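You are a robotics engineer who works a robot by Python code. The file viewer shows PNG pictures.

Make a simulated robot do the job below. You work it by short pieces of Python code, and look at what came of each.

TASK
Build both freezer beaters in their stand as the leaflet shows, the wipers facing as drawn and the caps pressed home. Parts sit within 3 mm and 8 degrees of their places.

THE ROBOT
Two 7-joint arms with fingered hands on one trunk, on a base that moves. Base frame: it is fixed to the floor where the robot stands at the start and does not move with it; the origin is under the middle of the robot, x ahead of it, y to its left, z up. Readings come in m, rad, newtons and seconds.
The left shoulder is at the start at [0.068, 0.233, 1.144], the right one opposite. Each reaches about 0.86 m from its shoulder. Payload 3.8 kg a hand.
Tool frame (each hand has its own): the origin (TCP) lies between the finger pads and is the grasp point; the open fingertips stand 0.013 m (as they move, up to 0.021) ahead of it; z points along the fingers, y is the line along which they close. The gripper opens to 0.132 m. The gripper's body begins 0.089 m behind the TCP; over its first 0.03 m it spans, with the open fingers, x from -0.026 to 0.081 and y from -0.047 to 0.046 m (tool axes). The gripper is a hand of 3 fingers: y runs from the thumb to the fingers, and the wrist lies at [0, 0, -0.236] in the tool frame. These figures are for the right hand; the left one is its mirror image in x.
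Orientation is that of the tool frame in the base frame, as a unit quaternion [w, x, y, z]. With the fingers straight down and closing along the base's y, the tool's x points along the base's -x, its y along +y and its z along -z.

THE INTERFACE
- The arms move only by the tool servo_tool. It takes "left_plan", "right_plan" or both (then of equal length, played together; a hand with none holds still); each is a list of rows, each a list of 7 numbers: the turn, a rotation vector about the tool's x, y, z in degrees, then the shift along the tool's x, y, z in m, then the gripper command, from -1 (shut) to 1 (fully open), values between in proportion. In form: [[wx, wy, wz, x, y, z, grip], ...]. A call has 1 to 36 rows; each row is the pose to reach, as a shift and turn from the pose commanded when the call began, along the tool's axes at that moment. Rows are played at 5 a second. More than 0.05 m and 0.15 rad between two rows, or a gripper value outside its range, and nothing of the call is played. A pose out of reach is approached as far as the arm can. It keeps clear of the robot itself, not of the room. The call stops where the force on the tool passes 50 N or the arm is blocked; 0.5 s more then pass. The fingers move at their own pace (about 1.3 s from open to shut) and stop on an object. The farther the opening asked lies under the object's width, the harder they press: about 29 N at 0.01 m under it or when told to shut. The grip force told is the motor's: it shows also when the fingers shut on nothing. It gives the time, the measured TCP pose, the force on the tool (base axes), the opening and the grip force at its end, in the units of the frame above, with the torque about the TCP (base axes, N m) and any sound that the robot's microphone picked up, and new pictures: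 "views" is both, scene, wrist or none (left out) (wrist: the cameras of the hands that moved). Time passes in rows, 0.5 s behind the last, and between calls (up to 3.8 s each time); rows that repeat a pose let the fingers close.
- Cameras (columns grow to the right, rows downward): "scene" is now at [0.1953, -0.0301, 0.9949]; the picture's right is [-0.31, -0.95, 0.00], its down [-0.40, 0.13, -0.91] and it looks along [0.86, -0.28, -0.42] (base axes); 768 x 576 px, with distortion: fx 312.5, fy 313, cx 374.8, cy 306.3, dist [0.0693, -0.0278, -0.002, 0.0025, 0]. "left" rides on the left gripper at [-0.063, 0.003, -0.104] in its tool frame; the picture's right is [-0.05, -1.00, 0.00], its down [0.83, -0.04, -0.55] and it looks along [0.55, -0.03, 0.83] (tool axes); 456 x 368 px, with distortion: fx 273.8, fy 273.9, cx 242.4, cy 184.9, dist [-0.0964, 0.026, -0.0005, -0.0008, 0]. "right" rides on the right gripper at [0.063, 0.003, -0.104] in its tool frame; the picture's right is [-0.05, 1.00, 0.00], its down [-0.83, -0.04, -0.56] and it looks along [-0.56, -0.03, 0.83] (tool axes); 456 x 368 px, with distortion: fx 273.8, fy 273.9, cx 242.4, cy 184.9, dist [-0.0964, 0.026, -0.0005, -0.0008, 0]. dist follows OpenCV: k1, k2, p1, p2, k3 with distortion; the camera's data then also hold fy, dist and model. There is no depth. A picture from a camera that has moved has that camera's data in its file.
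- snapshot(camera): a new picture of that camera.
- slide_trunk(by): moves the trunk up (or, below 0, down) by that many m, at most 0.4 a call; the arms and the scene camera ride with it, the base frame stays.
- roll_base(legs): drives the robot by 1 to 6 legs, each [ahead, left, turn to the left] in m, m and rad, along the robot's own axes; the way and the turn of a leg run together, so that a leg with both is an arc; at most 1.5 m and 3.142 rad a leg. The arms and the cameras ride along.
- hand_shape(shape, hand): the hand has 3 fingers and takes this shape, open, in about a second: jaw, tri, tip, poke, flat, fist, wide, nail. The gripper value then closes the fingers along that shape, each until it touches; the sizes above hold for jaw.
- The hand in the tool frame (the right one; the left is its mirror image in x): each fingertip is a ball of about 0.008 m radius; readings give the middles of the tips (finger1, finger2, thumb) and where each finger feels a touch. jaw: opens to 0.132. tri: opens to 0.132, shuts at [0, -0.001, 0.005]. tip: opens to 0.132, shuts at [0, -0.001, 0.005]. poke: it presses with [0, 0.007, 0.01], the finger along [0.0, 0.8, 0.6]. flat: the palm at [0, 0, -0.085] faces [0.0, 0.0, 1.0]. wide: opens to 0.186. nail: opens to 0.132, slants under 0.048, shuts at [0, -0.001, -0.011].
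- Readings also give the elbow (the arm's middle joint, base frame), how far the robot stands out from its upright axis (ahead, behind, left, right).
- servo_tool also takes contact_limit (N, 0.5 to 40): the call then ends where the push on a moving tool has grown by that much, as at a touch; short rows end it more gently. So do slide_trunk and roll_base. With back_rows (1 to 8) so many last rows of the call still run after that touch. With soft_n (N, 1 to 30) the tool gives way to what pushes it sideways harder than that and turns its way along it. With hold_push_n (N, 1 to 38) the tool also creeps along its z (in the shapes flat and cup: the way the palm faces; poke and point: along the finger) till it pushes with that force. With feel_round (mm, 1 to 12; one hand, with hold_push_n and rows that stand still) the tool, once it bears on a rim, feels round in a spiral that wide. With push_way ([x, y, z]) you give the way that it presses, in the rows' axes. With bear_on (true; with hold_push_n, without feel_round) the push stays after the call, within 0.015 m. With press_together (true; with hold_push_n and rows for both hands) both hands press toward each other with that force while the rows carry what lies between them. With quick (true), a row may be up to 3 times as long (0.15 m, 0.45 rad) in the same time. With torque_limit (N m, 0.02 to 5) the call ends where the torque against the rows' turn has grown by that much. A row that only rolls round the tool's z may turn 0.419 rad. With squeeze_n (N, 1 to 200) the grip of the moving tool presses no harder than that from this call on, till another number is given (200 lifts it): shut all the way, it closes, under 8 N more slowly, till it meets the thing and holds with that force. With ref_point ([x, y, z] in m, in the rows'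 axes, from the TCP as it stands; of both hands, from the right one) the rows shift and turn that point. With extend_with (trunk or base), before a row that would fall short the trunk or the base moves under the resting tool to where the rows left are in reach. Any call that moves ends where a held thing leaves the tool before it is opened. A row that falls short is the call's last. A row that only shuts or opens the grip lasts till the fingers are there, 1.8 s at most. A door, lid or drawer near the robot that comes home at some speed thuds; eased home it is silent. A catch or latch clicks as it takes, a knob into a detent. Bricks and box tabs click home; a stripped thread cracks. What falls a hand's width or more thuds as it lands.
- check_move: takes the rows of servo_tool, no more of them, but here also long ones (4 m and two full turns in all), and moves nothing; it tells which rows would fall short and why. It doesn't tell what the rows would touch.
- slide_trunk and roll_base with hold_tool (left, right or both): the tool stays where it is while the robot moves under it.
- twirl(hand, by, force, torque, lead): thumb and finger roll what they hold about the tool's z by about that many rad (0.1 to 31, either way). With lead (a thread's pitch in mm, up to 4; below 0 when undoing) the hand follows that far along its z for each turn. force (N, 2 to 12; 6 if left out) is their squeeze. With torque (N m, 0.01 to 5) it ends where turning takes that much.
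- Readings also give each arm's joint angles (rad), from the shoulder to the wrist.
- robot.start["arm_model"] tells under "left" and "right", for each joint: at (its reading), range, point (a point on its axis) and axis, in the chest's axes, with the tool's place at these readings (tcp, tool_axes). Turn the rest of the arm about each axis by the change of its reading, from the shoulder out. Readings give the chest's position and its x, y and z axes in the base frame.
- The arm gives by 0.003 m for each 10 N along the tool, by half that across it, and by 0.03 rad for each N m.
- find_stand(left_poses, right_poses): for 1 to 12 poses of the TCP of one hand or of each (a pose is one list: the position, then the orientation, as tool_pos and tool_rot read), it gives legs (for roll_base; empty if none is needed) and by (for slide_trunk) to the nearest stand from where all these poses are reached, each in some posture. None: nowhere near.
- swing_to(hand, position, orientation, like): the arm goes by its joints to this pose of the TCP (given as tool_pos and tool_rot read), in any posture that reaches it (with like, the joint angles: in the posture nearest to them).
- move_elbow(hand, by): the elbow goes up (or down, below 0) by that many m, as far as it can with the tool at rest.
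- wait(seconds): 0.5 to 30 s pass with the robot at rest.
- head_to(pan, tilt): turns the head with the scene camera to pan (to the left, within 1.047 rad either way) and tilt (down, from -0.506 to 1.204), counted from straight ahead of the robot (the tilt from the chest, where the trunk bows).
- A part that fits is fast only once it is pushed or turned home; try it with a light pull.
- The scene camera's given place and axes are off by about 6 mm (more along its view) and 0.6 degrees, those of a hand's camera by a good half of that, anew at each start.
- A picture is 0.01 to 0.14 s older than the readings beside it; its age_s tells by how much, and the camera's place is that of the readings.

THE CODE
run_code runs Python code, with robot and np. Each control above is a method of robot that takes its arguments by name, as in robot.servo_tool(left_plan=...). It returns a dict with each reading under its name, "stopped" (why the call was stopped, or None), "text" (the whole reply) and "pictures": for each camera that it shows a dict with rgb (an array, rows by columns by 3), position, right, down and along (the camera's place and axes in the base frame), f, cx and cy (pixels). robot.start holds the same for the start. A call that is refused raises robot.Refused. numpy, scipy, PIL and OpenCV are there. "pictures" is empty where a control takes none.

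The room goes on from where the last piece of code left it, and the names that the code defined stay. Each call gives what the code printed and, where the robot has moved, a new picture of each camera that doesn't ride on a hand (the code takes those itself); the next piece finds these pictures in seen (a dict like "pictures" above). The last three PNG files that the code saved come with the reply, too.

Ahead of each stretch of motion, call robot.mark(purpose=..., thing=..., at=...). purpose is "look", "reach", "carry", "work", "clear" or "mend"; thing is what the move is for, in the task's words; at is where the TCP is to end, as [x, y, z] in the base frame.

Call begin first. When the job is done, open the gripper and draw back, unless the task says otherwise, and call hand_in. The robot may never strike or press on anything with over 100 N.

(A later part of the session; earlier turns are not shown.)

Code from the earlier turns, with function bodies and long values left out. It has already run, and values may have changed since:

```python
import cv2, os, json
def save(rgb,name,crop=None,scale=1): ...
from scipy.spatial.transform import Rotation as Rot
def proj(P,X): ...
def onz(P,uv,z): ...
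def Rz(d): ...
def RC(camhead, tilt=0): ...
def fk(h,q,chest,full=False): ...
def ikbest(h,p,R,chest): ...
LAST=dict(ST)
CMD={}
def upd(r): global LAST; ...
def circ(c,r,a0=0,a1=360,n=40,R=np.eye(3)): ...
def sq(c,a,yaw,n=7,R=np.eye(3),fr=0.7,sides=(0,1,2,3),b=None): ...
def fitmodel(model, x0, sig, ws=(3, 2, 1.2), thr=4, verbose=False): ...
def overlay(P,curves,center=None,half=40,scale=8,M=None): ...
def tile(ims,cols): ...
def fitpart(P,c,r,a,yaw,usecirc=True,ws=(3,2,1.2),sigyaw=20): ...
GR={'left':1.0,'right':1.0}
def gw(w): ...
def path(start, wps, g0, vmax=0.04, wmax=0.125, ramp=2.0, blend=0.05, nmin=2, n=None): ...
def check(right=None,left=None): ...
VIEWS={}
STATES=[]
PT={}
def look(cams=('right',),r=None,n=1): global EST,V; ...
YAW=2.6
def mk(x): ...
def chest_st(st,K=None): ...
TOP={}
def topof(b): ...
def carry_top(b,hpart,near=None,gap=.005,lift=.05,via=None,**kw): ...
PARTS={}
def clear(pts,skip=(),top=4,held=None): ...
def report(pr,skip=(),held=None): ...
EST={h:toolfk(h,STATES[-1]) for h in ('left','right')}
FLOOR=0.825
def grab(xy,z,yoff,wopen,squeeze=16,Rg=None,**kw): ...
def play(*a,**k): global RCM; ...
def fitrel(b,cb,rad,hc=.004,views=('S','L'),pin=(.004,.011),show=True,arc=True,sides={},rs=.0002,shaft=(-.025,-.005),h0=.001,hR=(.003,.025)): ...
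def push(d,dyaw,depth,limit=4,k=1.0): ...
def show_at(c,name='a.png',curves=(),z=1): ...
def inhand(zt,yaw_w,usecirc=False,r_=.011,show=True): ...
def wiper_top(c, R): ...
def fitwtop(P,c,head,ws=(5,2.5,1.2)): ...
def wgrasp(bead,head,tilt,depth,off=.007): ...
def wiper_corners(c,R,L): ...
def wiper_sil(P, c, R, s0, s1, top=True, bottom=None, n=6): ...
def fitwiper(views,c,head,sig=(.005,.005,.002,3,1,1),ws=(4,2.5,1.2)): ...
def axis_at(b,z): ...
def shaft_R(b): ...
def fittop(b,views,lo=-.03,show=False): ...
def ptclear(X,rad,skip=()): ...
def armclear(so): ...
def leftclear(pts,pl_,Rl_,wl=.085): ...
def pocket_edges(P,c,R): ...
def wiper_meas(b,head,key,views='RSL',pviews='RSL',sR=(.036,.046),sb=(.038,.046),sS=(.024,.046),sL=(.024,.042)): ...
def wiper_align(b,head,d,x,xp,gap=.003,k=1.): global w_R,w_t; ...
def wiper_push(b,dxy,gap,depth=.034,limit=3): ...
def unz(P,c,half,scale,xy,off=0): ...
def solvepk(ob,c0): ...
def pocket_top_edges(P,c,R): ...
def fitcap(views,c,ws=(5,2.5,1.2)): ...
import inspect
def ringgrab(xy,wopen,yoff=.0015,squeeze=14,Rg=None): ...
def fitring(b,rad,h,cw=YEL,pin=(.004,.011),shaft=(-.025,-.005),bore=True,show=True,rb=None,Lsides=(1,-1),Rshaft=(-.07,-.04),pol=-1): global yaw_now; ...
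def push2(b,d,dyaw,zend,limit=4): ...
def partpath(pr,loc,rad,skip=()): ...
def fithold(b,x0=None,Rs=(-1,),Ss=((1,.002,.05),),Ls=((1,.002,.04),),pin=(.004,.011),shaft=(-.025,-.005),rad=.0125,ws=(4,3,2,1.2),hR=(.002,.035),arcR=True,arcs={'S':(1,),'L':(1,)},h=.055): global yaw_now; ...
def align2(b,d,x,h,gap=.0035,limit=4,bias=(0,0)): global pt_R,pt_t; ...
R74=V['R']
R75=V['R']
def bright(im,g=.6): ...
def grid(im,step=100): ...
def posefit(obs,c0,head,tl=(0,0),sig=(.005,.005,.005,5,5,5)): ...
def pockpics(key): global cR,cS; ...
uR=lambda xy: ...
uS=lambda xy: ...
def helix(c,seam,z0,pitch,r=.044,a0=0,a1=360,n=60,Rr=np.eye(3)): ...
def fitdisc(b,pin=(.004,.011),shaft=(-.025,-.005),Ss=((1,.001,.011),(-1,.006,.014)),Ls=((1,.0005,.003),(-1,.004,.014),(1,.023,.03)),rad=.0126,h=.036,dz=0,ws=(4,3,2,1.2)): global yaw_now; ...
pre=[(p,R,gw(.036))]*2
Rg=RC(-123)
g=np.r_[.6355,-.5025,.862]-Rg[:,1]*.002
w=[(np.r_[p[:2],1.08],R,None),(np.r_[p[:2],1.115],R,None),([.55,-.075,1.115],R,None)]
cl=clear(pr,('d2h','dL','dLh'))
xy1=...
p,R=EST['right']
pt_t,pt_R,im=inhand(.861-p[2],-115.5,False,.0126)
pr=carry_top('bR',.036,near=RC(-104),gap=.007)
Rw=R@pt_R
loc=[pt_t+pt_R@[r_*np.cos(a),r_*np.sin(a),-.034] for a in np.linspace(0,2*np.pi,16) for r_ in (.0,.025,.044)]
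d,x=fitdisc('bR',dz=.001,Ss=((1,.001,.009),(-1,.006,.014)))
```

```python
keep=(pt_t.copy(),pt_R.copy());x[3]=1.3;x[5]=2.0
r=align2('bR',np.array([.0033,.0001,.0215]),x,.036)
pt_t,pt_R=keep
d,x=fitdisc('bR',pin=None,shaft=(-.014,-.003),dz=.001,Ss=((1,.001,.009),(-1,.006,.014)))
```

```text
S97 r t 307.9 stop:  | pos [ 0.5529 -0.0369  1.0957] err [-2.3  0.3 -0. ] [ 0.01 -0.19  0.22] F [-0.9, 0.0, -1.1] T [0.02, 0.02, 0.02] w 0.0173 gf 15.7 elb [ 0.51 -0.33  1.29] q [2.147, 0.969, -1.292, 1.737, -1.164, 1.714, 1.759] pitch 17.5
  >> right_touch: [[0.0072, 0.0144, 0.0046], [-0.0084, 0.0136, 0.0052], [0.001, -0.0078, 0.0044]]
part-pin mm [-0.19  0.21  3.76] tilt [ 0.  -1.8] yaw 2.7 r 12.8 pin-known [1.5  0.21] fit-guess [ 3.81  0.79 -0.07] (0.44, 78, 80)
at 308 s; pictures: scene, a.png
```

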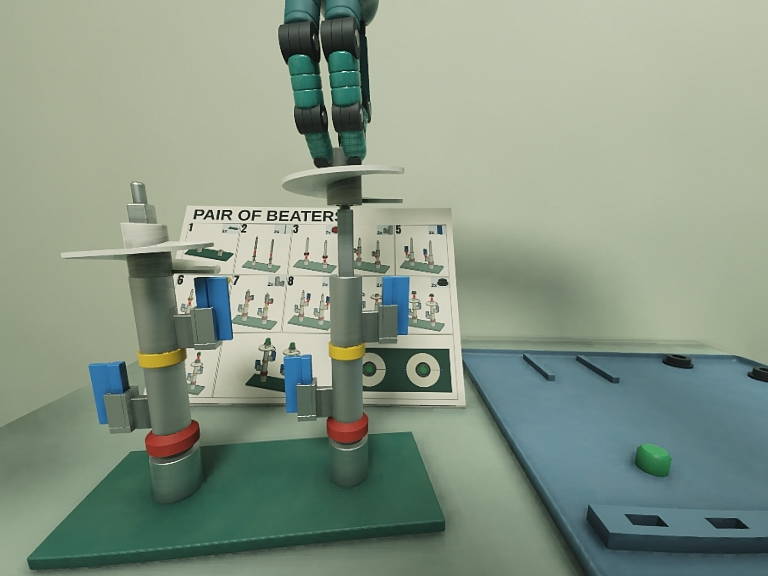

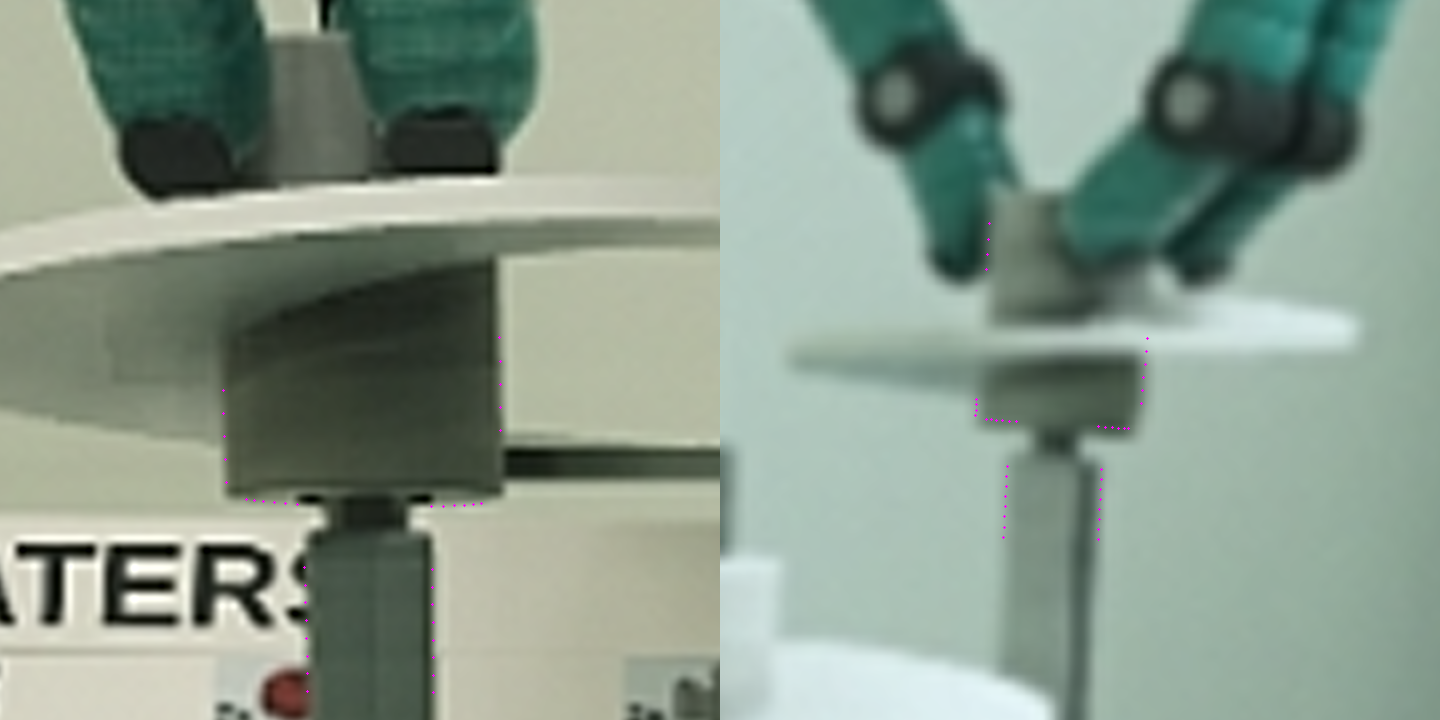

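```python
r=push2('bR',np.array([-.0004,.0003,.0036]),0,1.038)
show_at(np.r_[topof('bR')[:2],1.025],z=1.5)
```

```text
S98 r t 311.8 stop: stopped in row 16 (right hand): the force on the tool change | pos [ 0.5535 -0.0374  1.0434] err [ 0.4 -0.2  5.4] [0.05 0.03 0.  ] F [1.2, -0.6, 1.6] T [-0.02, -0.01, 0.05] w 0.0177 gf 15.9 elb [ 0.52 -0.33  1.26] q [2.059, 0.97, -1.323, 1.813, -1.243, 1.627, 1.787] pitch 17.5
  >> right_touch: [[0.007, 0.0129, 0.0031], [-0.0077, 0.013, 0.0046], [0.0, -0.0098, 0.0042]]
bottom below shoulder 48.7
at 312 s; pictures: scene, a.png
```

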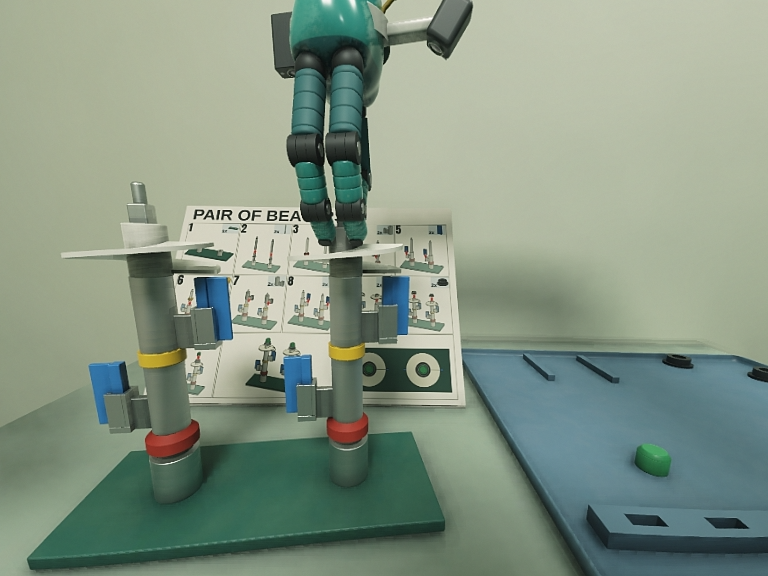

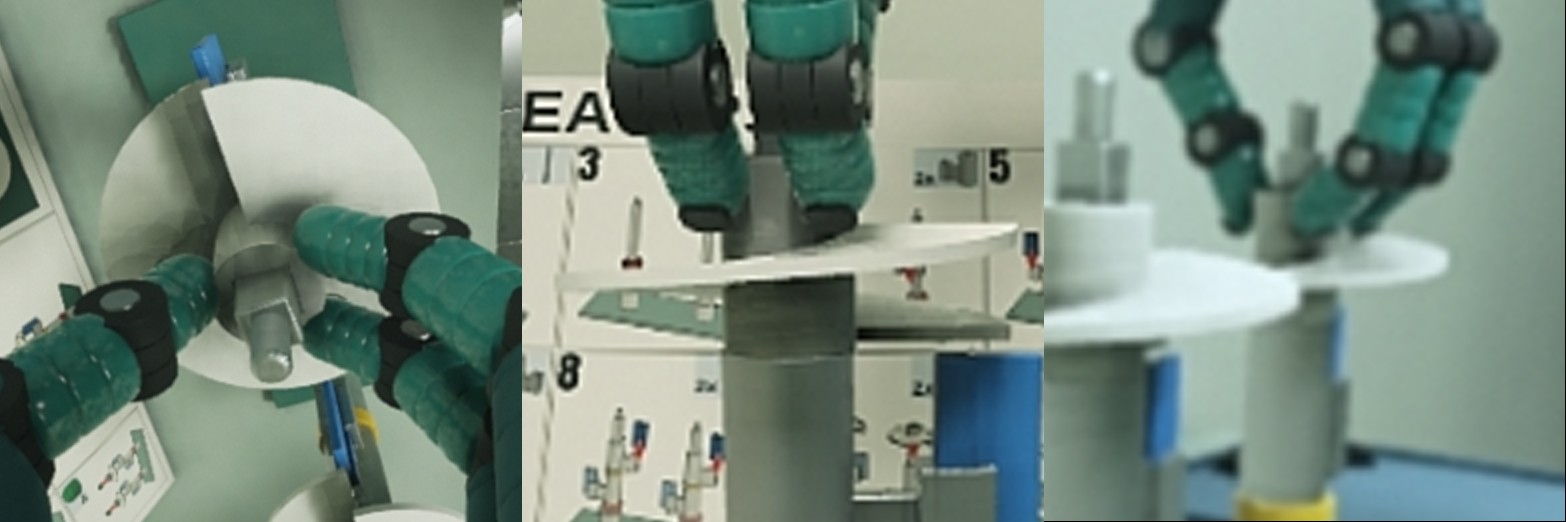

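```python
k1=np.array([.7945,-.5955,.832]);k2=np.array([.7205,-.6645,.832])
ims=[bright(overlay(R74,[],center=proj(R74,k1)[0],half=40,scale=7),.5),bright(overlay(R75,[],center=proj(R75,k1)[0],half=46.7,scale=6),.5),bright(overlay(V['S'],[],center=proj(V['S'],k1)[0],half=23.4,scale=12),.5)]
save(grid(tile(ims,3)),'a.png')
def pose7(p_,R_): q=Rot.from_matrix(R_).as_quat();return [float(v) for v in (*p_,q[3],q[0],q[1],q[2])]
poses=[pose7([.7945,-.5955,.84],RC(-100)),pose7([.7945,-.5955,.89],RC(-100)),pose7([.7205,-.6645,.84],RC(-100)),pose7([.545,.104,1.12],RC(-90)),pose7([.545,.104,1.05],RC(-90)),pose7([.551,-.036,1.12],RC(-90)),pose7([.517,-.487,.845],RC(-90)),pose7([.553,-.319,.845],RC(-90))]
print(robot.find_stand(right_poses=poses)['text'])
print(LAST['text'][-420:])
for k in (k1,k2):
    pts=path(CMD['right'],[(CMD['right'][0]+[0,0,.07],None,0),(np.r_[k[:2],.89],RC(-100),0),(np.r_[k[:2],.842],RC(-100),0)],0);check(pts)
```

```text
legs: [[-0.075, -0.225, 0.0], [0.0, 0.0, 1.047]]
by: 0.0
 0.043]
robot x, y, heading: [0.1031, -0.0596, 0.253]
stands out: [0.501, 0.28, 0.618, 0.425]
chest position: [0.1174, -0.0564, 1.1432]
chest axes: [[0.9243, 0.2349, -0.3007], [-0.2463, 0.9692, 0.0], [0.2914, 0.0741, 0.9537]]
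head pan, tilt: [-0.314, 0.199]
stopped in row 16 (right hand): the force on the tool changed by as much as was asked; the commanded pose now lies on the row's line, as far along as the tool got
21 rows: right hand would fall short: row 18, 19, 20, 21 (row 18: the arm is stretched; short by 0.01 m and 0.0 rad; no clear posture reaches the last pose from here; it does with the base 0.071 m ahead and -0.071 to the left; it does with the tool turned by [-0.087, -0.524, 0.0] rad about the base axes; with extend_with the robot looks for a place from which the rows are in reach)
right fingertips at the last pose, as now bent (base frame): [[0.773, -0.605, 0.838], [0.777, -0.581, 0.838], [0.808, -0.599, 0.838]]
22 rows: right hand would fall short: row 20, 21, 22 (row 20: the arm is stretched; short by 0.013 m and 0.0 rad; the last pose is in reach with the trunk moved by -0.05 m; with extend_with the robot looks for a place from which the rows are in reach)
right fingertips at the last pose, as now bent (base frame): [[0.699, -0.674, 0.839], [0.703, -0.65, 0.839], [0.734, -0.668, 0.838]]
at 312 s; pictures: scene, a.png
```

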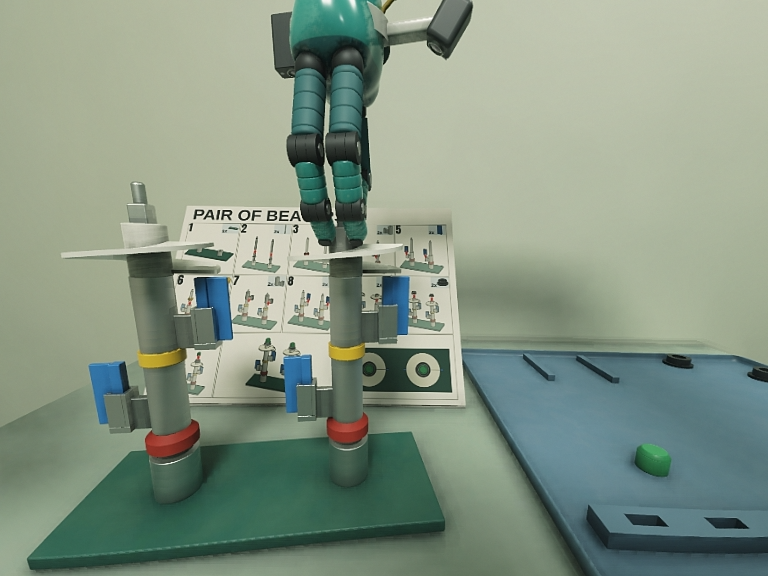

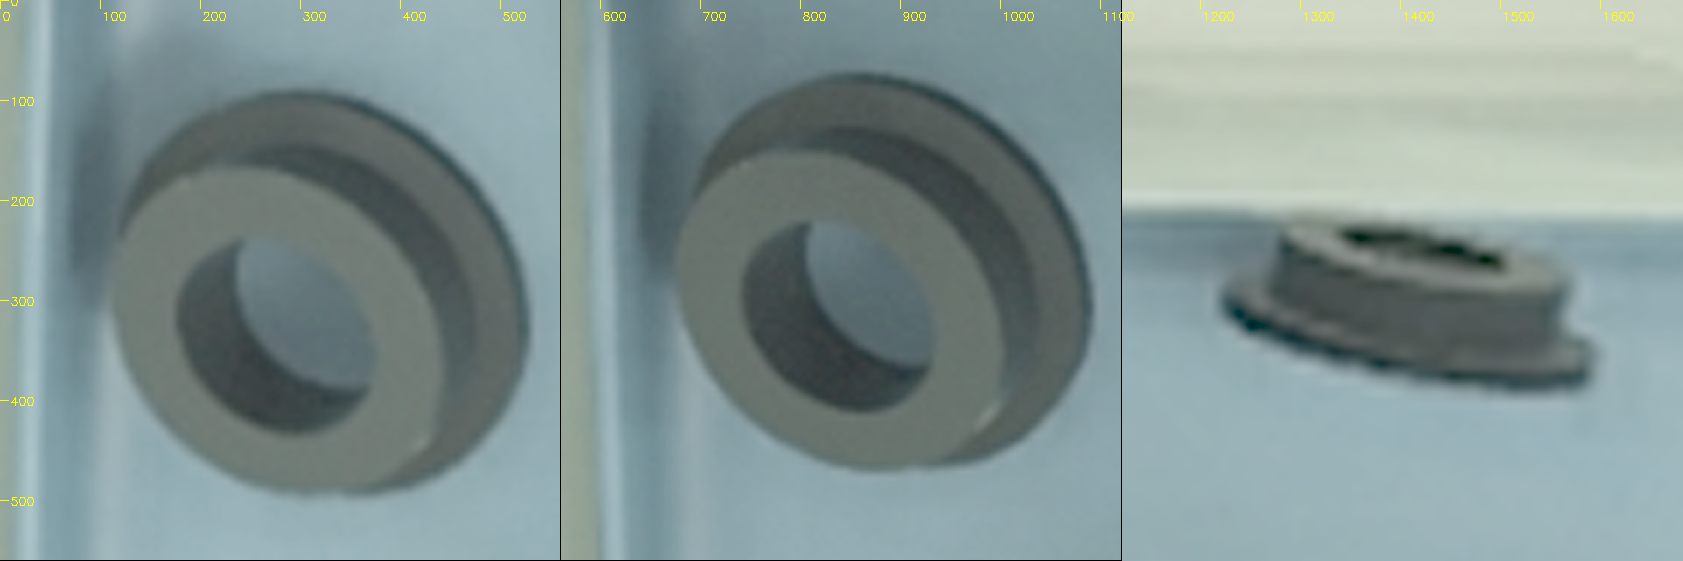

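```python
def sealmodel(P,x):
    c=np.r_[x[:2],FLOOR];rf,hf,rn,hn,rb=x[2:7];hd=np.degrees(np.arctan2(*(c-P['position'])[1::-1]))
    return [(P,circ(c,rf,hd+110,hd+250,16),1),(P,circ(c+[0,0,hn],rn,hd-70,hd+70,14),1),(P,circ(c+[0,0,hn],rn,hd+130,hd+230,12),-1),(P,circ(c+[0,0,hn],rb,hd-70,hd+70,12),1),(P,circ(c+[0,0,hf],rn,hd+140,hd+220,10),1),(P,circ(c,rb,hd-35,hd+35,7),-1)]
def model(x): return sealmodel(R74,x)+sealmodel(R75,x)
x=np.array([.7945,-.5955,.019,.002,.015,.011,.009])
for it in range(2): x,info=fitmodel(model,x,[.005,.005,.002,.002,.002,.003,.002],ws=(4,2.5,1.2),thr=1)
print(np.round(x*1e3,1),info);SEAL=x.copy();md=model(x)
ims=[bright(overlay(P,[m[1][0] for m in md if m[0] is P],center=proj(P,k1)[0],half=46.7,scale=6),.5) for P in (R74,R75)]
ims.append(bright(overlay(V['S'],[circ(np.r_[x[:2],FLOOR],x[2])[0],circ(np.r_[x[:2],FLOOR+x[5]],x[4])[0]],center=proj(V['S'],k1)[0],half=23.4,scale=12),.5))
save(tile(ims,3),'a.png')
for uv in ((76,20),(75,100),(74,190)): print([np.round(onz(R74,uv,z),4) for z in (.829,.835)])
print(onz(R74,(233,5),FLOOR+.002))
save(cv2.resize(R74['rgb'],None,fx=2,fy=2),'b.png')
```

```text
[ 793.9 -593.3   19.9    0.6   15.2   10.6    9. ] (0.52, 85, 142)
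[array([ 0.8161, -0.6356,  0.829 ]), array([ 0.813 , -0.6364,  0.835 ])]
[array([ 0.821 , -0.5871,  0.829 ]), array([ 0.8177, -0.5896,  0.835 ])]
[array([ 0.8304, -0.511 ,  0.829 ]), array([ 0.8268, -0.5161,  0.835 ])]
[ 0.729  -0.6599  0.827 ]
at 312 s; pictures: a.png, b.png
```

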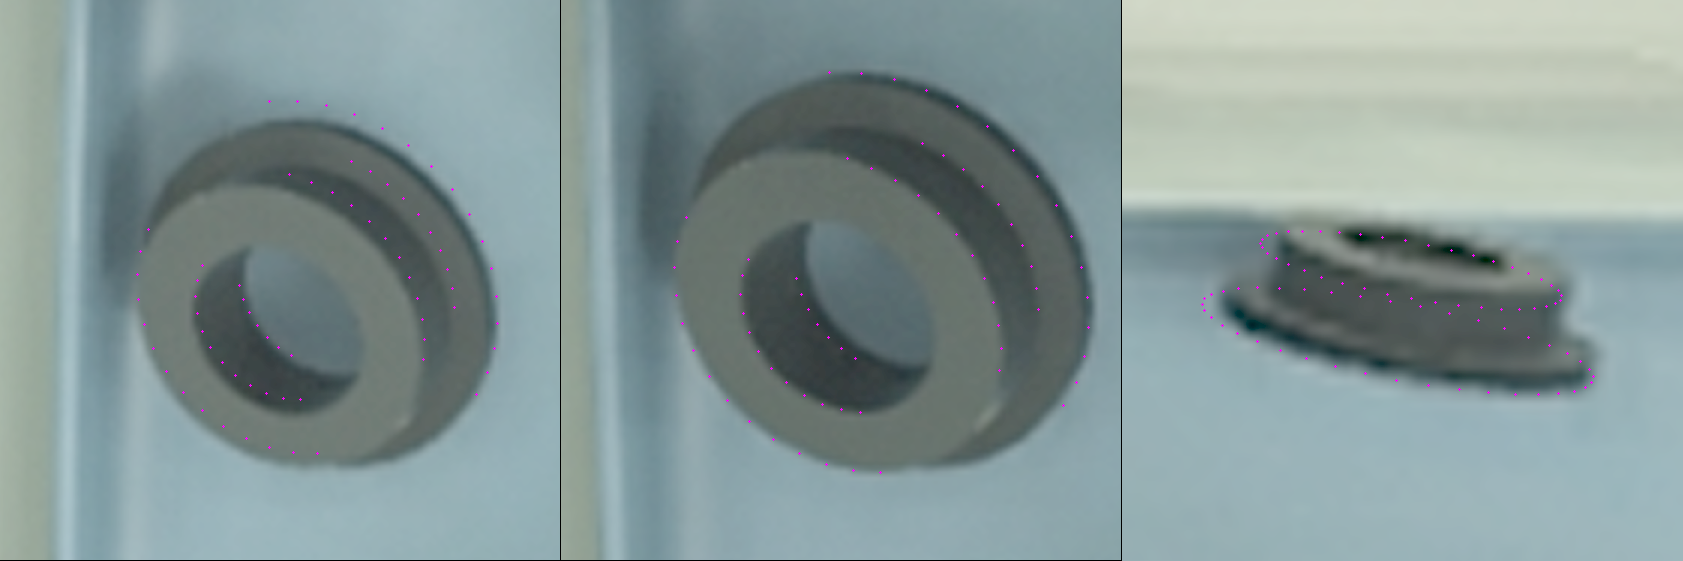

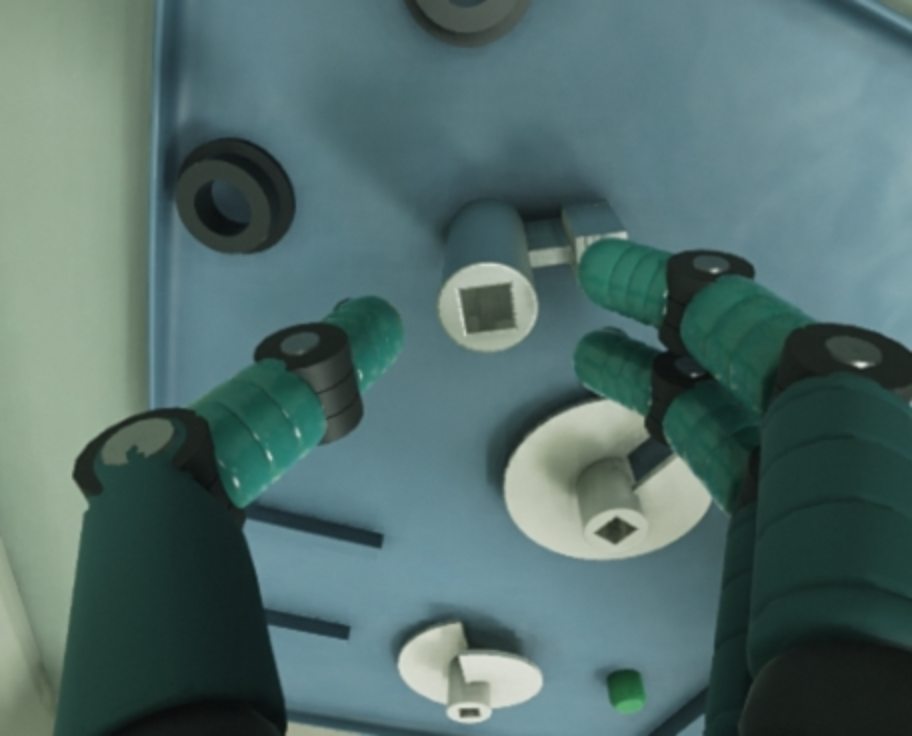

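```python
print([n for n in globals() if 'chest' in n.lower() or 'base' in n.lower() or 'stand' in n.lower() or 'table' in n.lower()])
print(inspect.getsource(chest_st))
print(robot.start['text'][:1500] if 'text' in robot.start else robot.start.keys())
save(tile([VIEWS[k]['rgb'] for k in ('R0','R1','L0','R71','R81','R84','R91','R63')],4)[:,:1790],'a.png')
```

```text
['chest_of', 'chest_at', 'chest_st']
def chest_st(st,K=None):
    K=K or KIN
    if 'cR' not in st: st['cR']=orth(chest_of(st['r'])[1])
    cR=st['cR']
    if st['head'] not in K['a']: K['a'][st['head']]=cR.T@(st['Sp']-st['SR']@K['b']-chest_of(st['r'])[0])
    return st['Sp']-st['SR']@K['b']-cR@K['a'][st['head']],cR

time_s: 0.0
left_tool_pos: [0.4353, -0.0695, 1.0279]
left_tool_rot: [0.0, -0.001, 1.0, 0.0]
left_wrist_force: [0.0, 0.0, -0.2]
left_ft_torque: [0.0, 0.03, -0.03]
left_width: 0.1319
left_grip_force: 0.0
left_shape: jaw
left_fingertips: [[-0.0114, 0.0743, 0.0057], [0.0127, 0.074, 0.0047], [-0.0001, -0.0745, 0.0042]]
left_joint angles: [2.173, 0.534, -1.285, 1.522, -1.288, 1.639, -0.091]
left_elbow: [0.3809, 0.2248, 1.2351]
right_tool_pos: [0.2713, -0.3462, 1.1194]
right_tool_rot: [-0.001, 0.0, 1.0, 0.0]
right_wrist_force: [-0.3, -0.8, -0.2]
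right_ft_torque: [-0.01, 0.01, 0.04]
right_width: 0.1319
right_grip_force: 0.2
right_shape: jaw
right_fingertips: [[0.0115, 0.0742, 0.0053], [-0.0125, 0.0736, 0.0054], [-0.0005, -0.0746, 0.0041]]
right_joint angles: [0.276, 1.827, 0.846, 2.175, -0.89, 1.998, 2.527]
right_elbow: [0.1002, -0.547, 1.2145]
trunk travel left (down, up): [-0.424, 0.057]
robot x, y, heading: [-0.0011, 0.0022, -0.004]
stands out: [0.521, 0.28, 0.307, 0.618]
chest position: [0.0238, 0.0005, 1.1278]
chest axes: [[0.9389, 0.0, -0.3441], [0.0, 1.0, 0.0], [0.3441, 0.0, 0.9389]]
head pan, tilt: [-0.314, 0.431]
at 312 s; pictures: a.png
```

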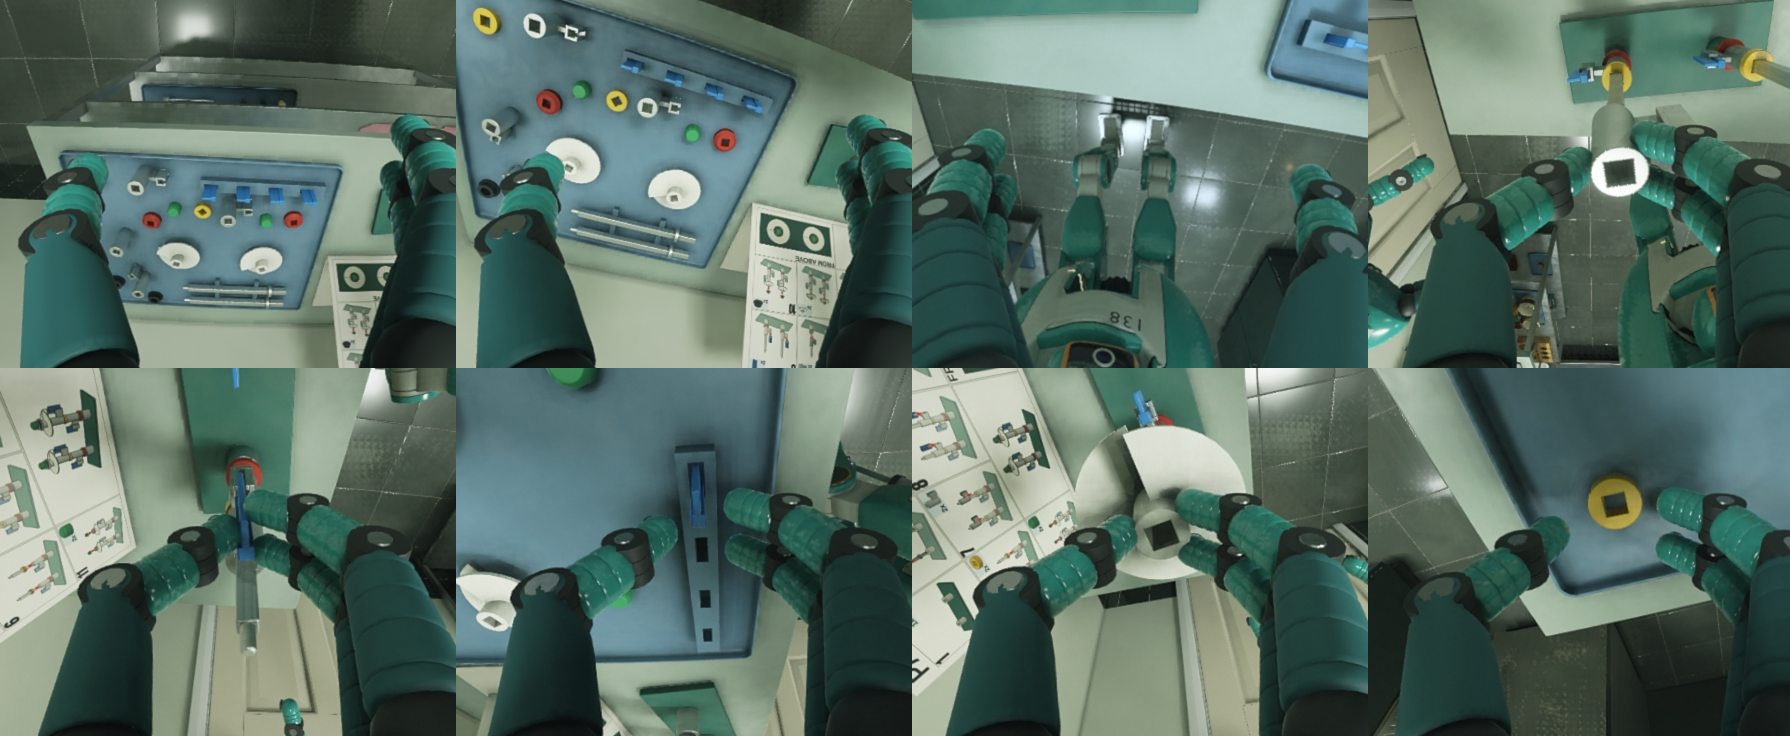

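```python
for k,uvs in (('L0',((5,76),(230,96),(450,120))),('R63',((5,8),(100,145),(178,268))),('R0',((30,122),(200,125),(355,125)))):
    print(k,[np.round(onz(VIEWS[k],uv,.82)[:2],3) for uv in uvs])
ch=chest_st(STATES[-1]);b0=np.array([.1031,-.0596,0]);th0=np.degrees(.253)
def chest_for(bx,by,th):
    Rd=Rz(th-th0);return np.array([bx,by,0])+Rd@(ch[0]-b0),Rd@ch[1]
sh=fk('right',LAST['right_joint angles'],ch,True)[2][1];print('shoulder',sh)
tg={'k1':([.794,-.594,.84],RC(-22)),'k2':([.7205,-.6645,.84],RC(-22)),'L':([.545,.104,1.10],RC(-22)),'R':([.551,-.036,1.10],RC(-22)),'g1':([.5534,-.3194,.845],RC(-22)),'g2':([.5172,-.4868,.845],RC(-22))}
for bx,by,th in ((.103,-.06,14.5),(.103,-.12,14.5),(.103,-.14,14.5),(.103,-.12,22),(.103,-.14,22),(.103,-.16,22),(.103,-.12,28),(.103,-.14,28),(.103,-.16,28)):
    c=chest_for(bx,by,th);s=np.array([bx,by,0])+Rz(th-th0)@(sh-b0)
    print((bx,by,th),np.round(s,3),{k:round(float(np.linalg.norm(np.array(v[0])+[0,0,.236]-s)),3) for k,v in tg.items()})
```

```text
L0 [array([0.429, 0.201]), array([ 0.413, -0.058]), array([ 0.402, -0.33 ])]
R63 [array([ 0.361, -0.504]), array([ 0.358, -0.586]), array([ 0.344, -0.706])]
R0 [array([ 0.337, -0.695]), array([ 0.364, -0.418]), array([ 0.377, -0.174])]
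shoulder [ 0.2185 -0.272   1.1577]
(0.103, -0.06, 14.5) [ 0.218 -0.272  1.158] {'k1': 0.664, 'k2': 0.642, 'L': 0.529, 'R': 0.445, 'g1': 0.347, 'g2': 0.376}
(0.103, -0.12, 14.5) [ 0.218 -0.332  1.158] {'k1': 0.637, 'k2': 0.607, 'L': 0.573, 'R': 0.48, 'g1': 0.344, 'g2': 0.345}
(0.103, -0.14, 14.5) [ 0.218 -0.352  1.158] {'k1': 0.63, 'k2': 0.597, 'L': 0.589, 'R': 0.492, 'g1': 0.345, 'g2': 0.336}
(0.103, -0.12, 22) [ 0.245 -0.316  1.158] {'k1': 0.621, 'k2': 0.595, 'L': 0.546, 'R': 0.451, 'g1': 0.318, 'g2': 0.33}
(0.103, -0.14, 22) [ 0.245 -0.336  1.158] {'k1': 0.612, 'k2': 0.584, 'L': 0.561, 'R': 0.464, 'g1': 0.318, 'g2': 0.321}
(0.103, -0.16, 22) [ 0.245 -0.356  1.158] {'k1': 0.604, 'k2': 0.573, 'L': 0.577, 'R': 0.477, 'g1': 0.32, 'g2': 0.312}
(0.103, -0.12, 28) [ 0.265 -0.3    1.158] {'k1': 0.611, 'k2': 0.589, 'L': 0.523, 'R': 0.428, 'g1': 0.299, 'g2': 0.323}
(0.103, -0.14, 28) [ 0.265 -0.32   1.158] {'k1': 0.602, 'k2': 0.577, 'L': 0.538, 'R': 0.441, 'g1': 0.299, 'g2': 0.312}
(0.103, -0.16, 28) [ 0.265 -0.34   1.158] {'k1': 0.593, 'k2': 0.566, 'L': 0.554, 'R': 0.454, 'g1': 0.299, 'g2': 0.302}
at 312 s; pictures: none, as the robot has not moved
```

```python
c=chest_for(.094,-.17,30)
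p,R=EST['right']
for H in (-22,-172):
    q,e,m=ikbest('right',np.array([.794,-.594,.84]),RC(H),c);print(H,np.round(q,2),e,np.round(m,2))
    q,e,m=ikbest('right',np.array([.545,.104,1.10]),RC(H+40),c);print(H,np.round(q,2),e,np.round(m,2))
```

```text
-22 [ 0.69  1.46 -0.39  0.82 -1.62  1.48 -1.17] 3.8505857336486145e-14 [1.84 1.1  2.18 0.79 1.24 0.52 1.83]
-22 [ 2.33  0.57 -1.59  1.11 -1.05  1.62 -0.36] 3.64275408404521e-16 [0.64 0.97 0.98 1.07 1.81 0.39 2.64]
-172 [ 0.7   1.47 -0.41  0.82 -1.61  1.48  1.45] 3.1236751721279904e-14 [1.85 1.1  2.16 0.79 1.26 0.53 1.56]
-172 [ 2.29  0.57 -1.52  1.11 -1.1   1.65  2.28] 5.149762648337517e-16 [0.68 0.97 1.05 1.07 1.76 0.36 0.73]
at 312 s; pictures: none, as the robot has not moved
```

```python
p,R=EST['right']
PARTS['dR']=(topof('bR')[:2],.045,1.031,1.007);PARTS['dRh']=(topof('bR')[:2],.0128,1.0435,1.007)
pre=[(p,R,gw(.036))]*2
pr=pre+path((p,R),[(np.r_[p[:2],1.085],R,None),(np.r_[p[:2],1.115],R,None),([.565,-.11,1.12],RC(-95),gw(.04))],gw(.036),blend=.03,vmax=.04)
report(pr[2:],skip=('dR','dRh'))
robot.mark(purpose='clear',thing='helix disc',at=[.565,-.11,1.12])
r=play(pr,cams=('right','left'))
for b in ('bL','bR'): fittop(b,[V['S'],V['L']],lo=-.011)
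TOP0={b:topof(b).copy() for b in TOP};V0=dict(V)
robot.mark(purpose='reach',thing='black seal',at=[.794,-.594,.84])
r=robot.roll_base(legs=[[-.050,-.0984,.27]]);upd(r);print(r['stopped'],r['robot x, y, heading'],r['time_s'])
look(('right','left'))
for h in ('left','right'): CMD[h]=EST[h]
RCM=EST['right'][1].copy()
print(EST['right'][0],r['right_tool_pos'],EST['left'][0])
cv_=[a for b in TOP for a in (sq(topof(b),.012,YAW)[0],circ(topof(b)+[0,0,.0145],.004,n=12)[0],circ(np.r_[PT[b][:2],.885],.0175,n=20)[0])]
save(tile([overlay(V['S'],cv_,center=proj(V['S'],[.548,.035,.98])[0],half=(150,160),scale=3),overlay(V['L'],cv_,center=proj(V['L'],[.548,.035,.98])[0],half=(100,120),scale=4)[::-1,::-1]],2),'a.png')
```

```text
rows 6 margins [0.81 1.37 1.25 0.71 1.63 0.22 1.22] err 0.0 elbow z 1.26 1.29 end [ 2.11  1.18 -1.22  1.81 -1.13  1.78  1.5 ]
[('sR', 10, 0), ('UhR', 34, 0), ('UwR', 43, 0), ('UpR', 59, 0)]
S99 r t 314.7 stop:  | pos [ 0.5634 -0.1095  1.1194] err [-1.6  0.5 -0.6] [-0.1   0.18 -0.  ] F [0.2, -0.6, -0.6] T [-0.03, -0.01, 0.01] w 0.0385 gf 0.1 elb [ 0.5  -0.39  1.28] q [2.101, 1.173, -1.208, 1.81, -1.136, 1.792, 1.511] pitch 17.5
bL top [0.5461 0.1038] off boss mm [1.6 0.1] (0.35, 63, 64)
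bR top [ 0.5524 -0.0364] off boss mm [ 1.6 -0. ] (0.27, 62, 64)
None [0.0934, -0.1703, 0.526] 316.6
[ 0.5528 -0.0936  1.1198] [0.5518, -0.0951, 1.1203] [0.3453 0.2374 1.0314]
at 317 s; pictures: scene, a.png
```

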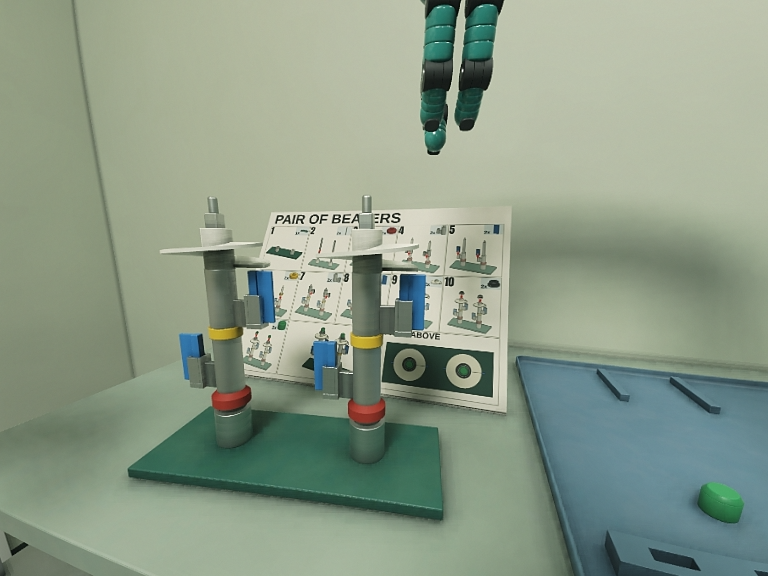

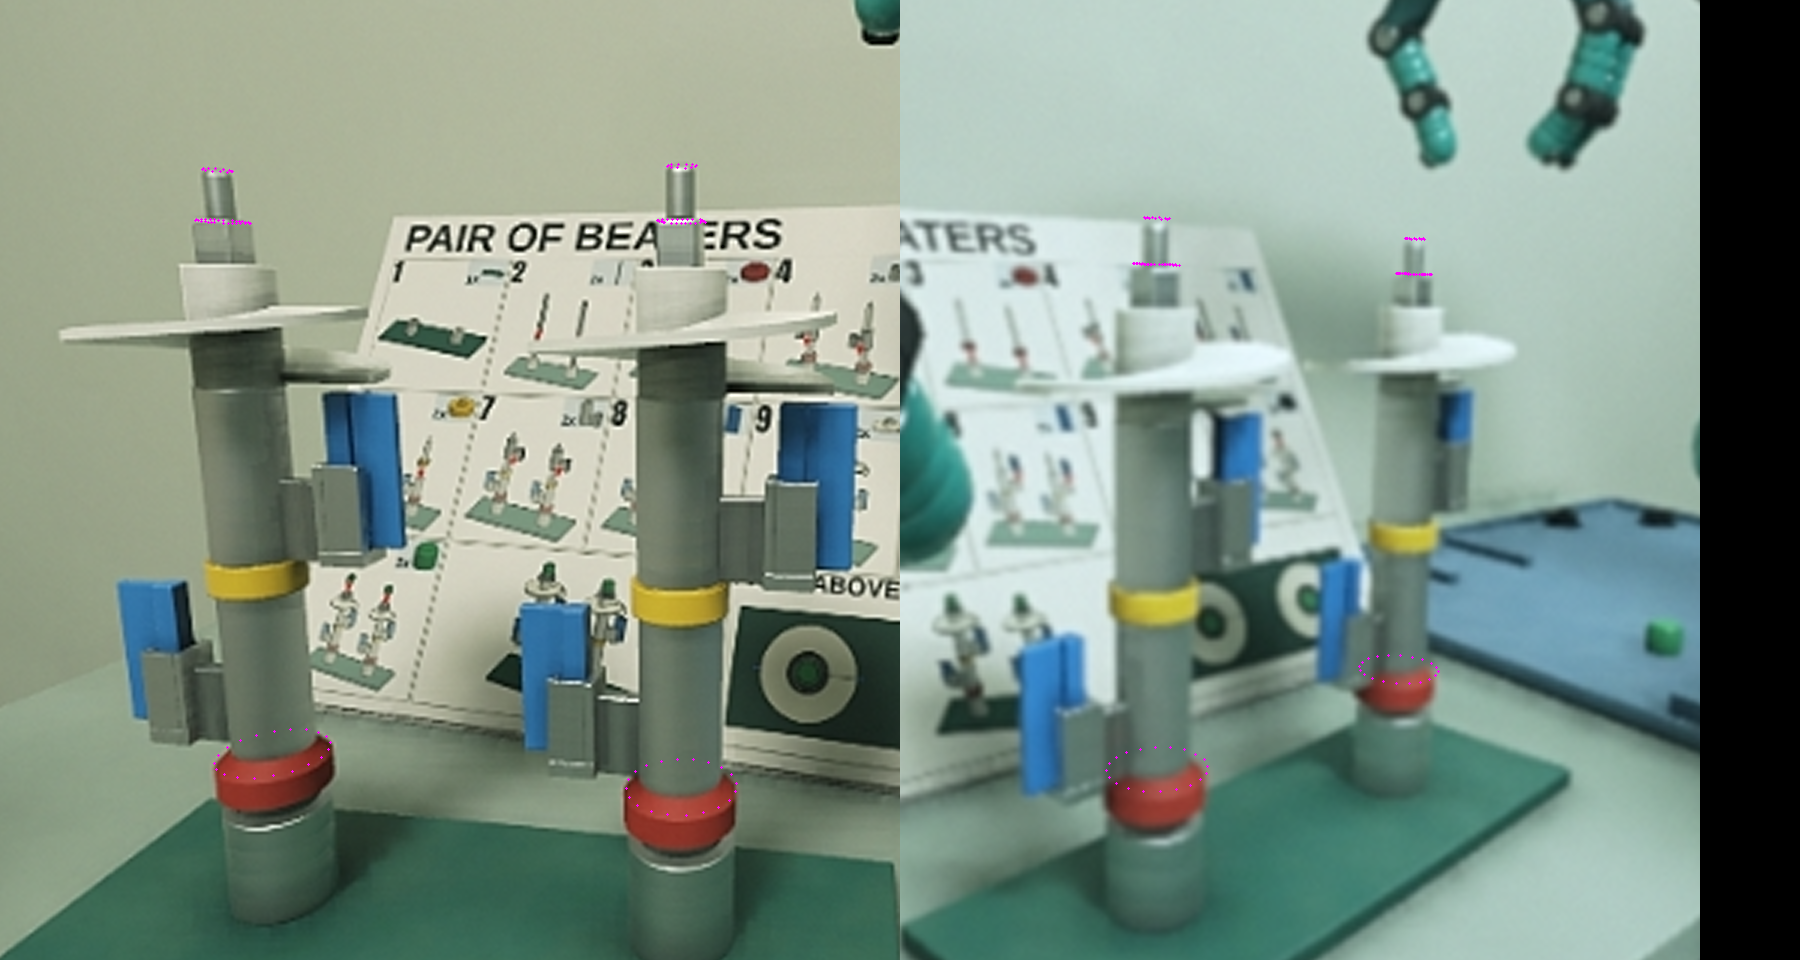

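```python
for b in ('bL','bR'): fittop(b,[V['S'],V['L']],lo=-.011)
p,R=EST['right']
Rg=RC(-22);g=np.r_[.794,-.594,FLOOR+.0145]-Rg[:,1]*.0015
pr=path((p,R),[([.60,-.22,1.08],RC(-70),None),(g+[0,0,.075],Rg,gw(.040)),(g+[0,0,.03],Rg,gw(.040))],GR['right'],blend=.05,vmax=.045)
report(pr,skip=('k1',));check(pr+[(g,Rg,gw(.04))])
r=play(pr,cams=('right',))
def fitseal(P,c):
    def model(x): return sealmodel(P,x)
    x=np.array([*c,.0195,.003,.015,.012,.009])
    x,info=fitmodel(model,x,[.005,.005,.0002,.0005,.0002,.0005,.0002],ws=(8,5,3),thr=1)
    x,info=fitmodel(model,x,[.005,.005,.001,.001,.001,.002,.001],ws=(2.5,1.2),thr=1)
    print(np.round(x*1e3,1),info)
    return x,bright(overlay(P,[m[1][0] for m in model(x)],half=50,scale=6),.5)
x,im=fitseal(V['R'],[.794,-.594]);xy1=x.copy()
save(tile([im,cv2.resize(V['R']['rgb'],None,fx=1.8,fy=1.8)],2),'a.png')
```

```text
bL top [0.5462 0.1044] off boss mm [1.7 0.7] (0.31, 63, 64)
bR top [ 0.5525 -0.0359] off boss mm [1.7 0.4] (0.35, 62, 64)
rows 17 margins [0.88 0.65 1.03 0.54 1.58 0.22 1.52] err 0.0 elbow z 1.18 1.28 end [ 1.32  1.68 -1.54  0.9  -1.05  1.25 -1.22]
[('k2', 50, 16), ('sR', 63, 0), ('dR', 75, 0), ('dRh', 78, 0)]
18 rows: every row is in reach
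right fingertips at the last pose, as now bent (base frame): [[0.795, -0.622, 0.836], [0.772, -0.614, 0.836], [0.804, -0.567, 0.837]]
S101 r t 320.3 stop:  | pos [ 0.7924 -0.5924  0.8708] err [-2.1  0.2  1.3] [ 0.06  0.22 -0.21] F [-0.1, 0.7, -0.9] T [0.02, -0.01, 0.04] w 0.0385 gf 0.0 elb [ 0.51 -0.56  1.19] q [1.279, 1.677, -1.489, 0.901, -1.066, 1.265, -1.206] pitch 17.29
[ 795.8 -594.4   18.3    2.    12.    12.2   11.7] (0.49, 43, 71)
at 320 s; pictures: scene, a.png
```

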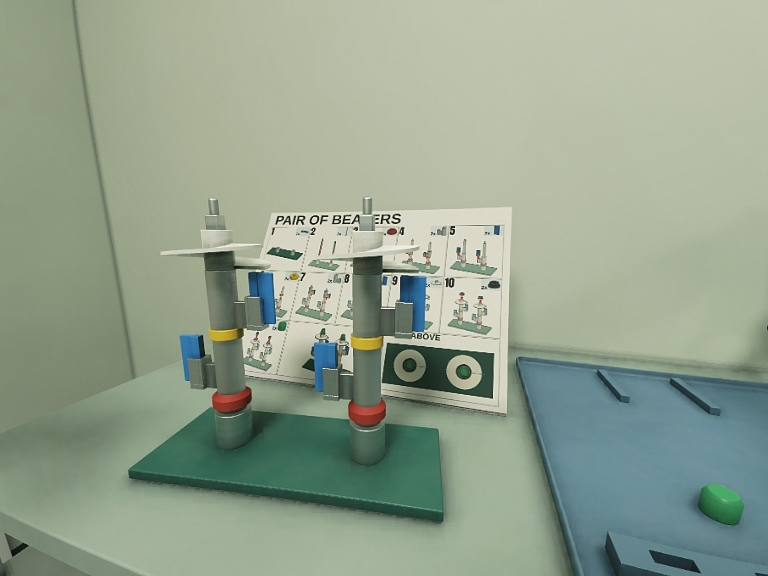

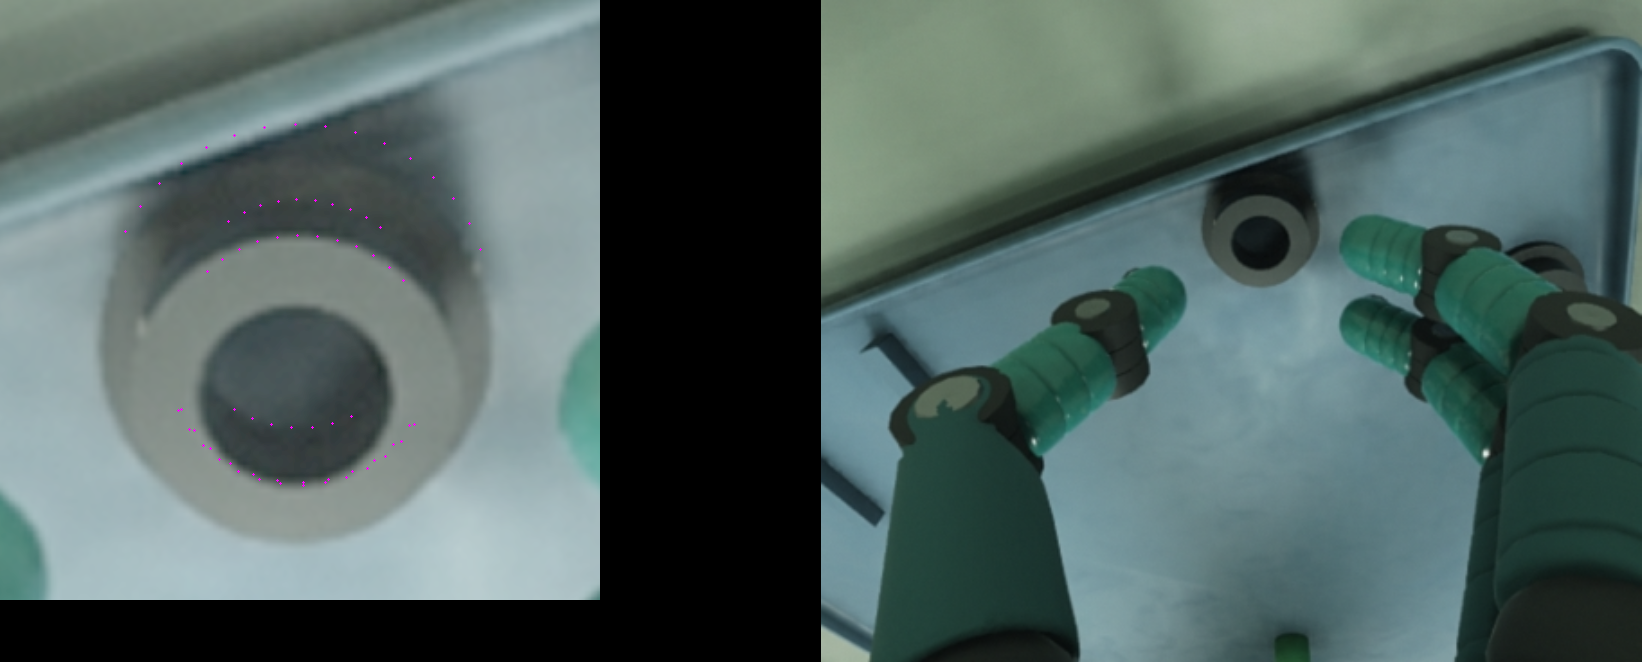

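```python
HN=.012
def fitseal(P,c,z):
    def model(x):
        c_=np.r_[x[:2],z];hd=np.degrees(np.arctan2(*(c_-P['position'])[1::-1]))
        return [(P,circ(c_,x[2],0,360,30),1),(P,circ(c_,x[3],hd-45,hd+45,10),0),(P,circ(c_,x[3],hd+130,hd+230,10),-1)]
    x,info=fitmodel(model,[*c,.009,.015],[.005,.005,.001,.001],ws=(4,2.5,1.2),thr=1)
    print(np.round(x*1e3,1),info);c_=np.r_[x[:2],z]
    return x,bright(overlay(P,[m[1][0] for m in model(x)]+[circ(c_-[0,0,HN-.003],.019,n=20)[0]],half=50,scale=6),.5)
c=onz(V['R'],(244,135),FLOOR+HN);x,im=fitseal(V['R'],c[:2],FLOOR+HN);xy1=x.copy();save(im,'a.png')
rim=np.array([onz(V['R'],uv,z) for uv in (((1100-821)/1.8,221/1.8),((1400-821)/1.8,112/1.8)) for z in (.833,)]);print(rim)
u=(rim[1]-rim[0])[:2];u/=np.linalg.norm(u);nrm=np.array([-u[1],u[0]]);print('rim heading',np.degrees(np.arctan2(u[1],u[0])),'dist',(rim[0,:2]-x[:2])@nrm)
Rg=RC(-22);g=np.r_[x[:2],0]-Rg[:,1]*.0015
for l in ((.012,.027),(-.012,.027),(0,-.027)): print(round(((rim[0,:2]-(g+Rg@[*l,0])[:2])@nrm-.008)*1e3,1))
```

```text
[ 793.  -592.5    8.9   15. ] (0.11, 50, 50)
[[ 0.8194 -0.5508  0.833 ]
 [ 0.8101 -0.6434  0.833 ]]
rim heading -95.71883506651233 dist 0.022101790164257007
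9.7
32.8
6.1
at 320 s; pictures: a.png
```

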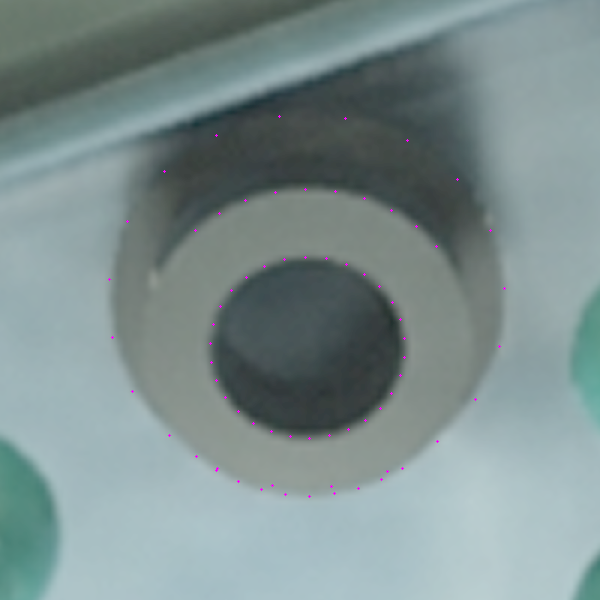

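```python
r=ringgrab(xy1[:2],.039,Rg=RC(-20))
p,R=EST['right'];x,im=fitseal(V['R'],xy1[:2],FLOOR+HN);e=R.T@(np.r_[x[:2],FLOOR+HN]-p);print(e)
save(tile([im,cv2.resize(bright(V['R']['rgb'],.7),None,fx=1.8,fy=1.8)],2),'a.png')
```

```text
S102 r t 322.2 stop:  | pos [ 0.7954 -0.5911  0.8387] err [ 1.9 -0.   1.2] [ 0.18 -0.17  0.07] F [-0.3, 0.3, 2.3] T [-0.05, 0.07, 0.0] w 0.0385 gf 0.0 elb [ 0.51 -0.56  1.17] q [1.215, 1.625, -1.487, 0.864, -1.033, 1.201, -1.265] pitch 17.28
  >> right_touch: [-, [-0.0121, 0.0275, 0.0161], -]
TCP over floor 13.7
[ 792.8 -592.7    9.    15.2] (0.11, 50, 50)
[-0.0019  0.0023  0.0017]
at 322 s; pictures: scene, a.png
```

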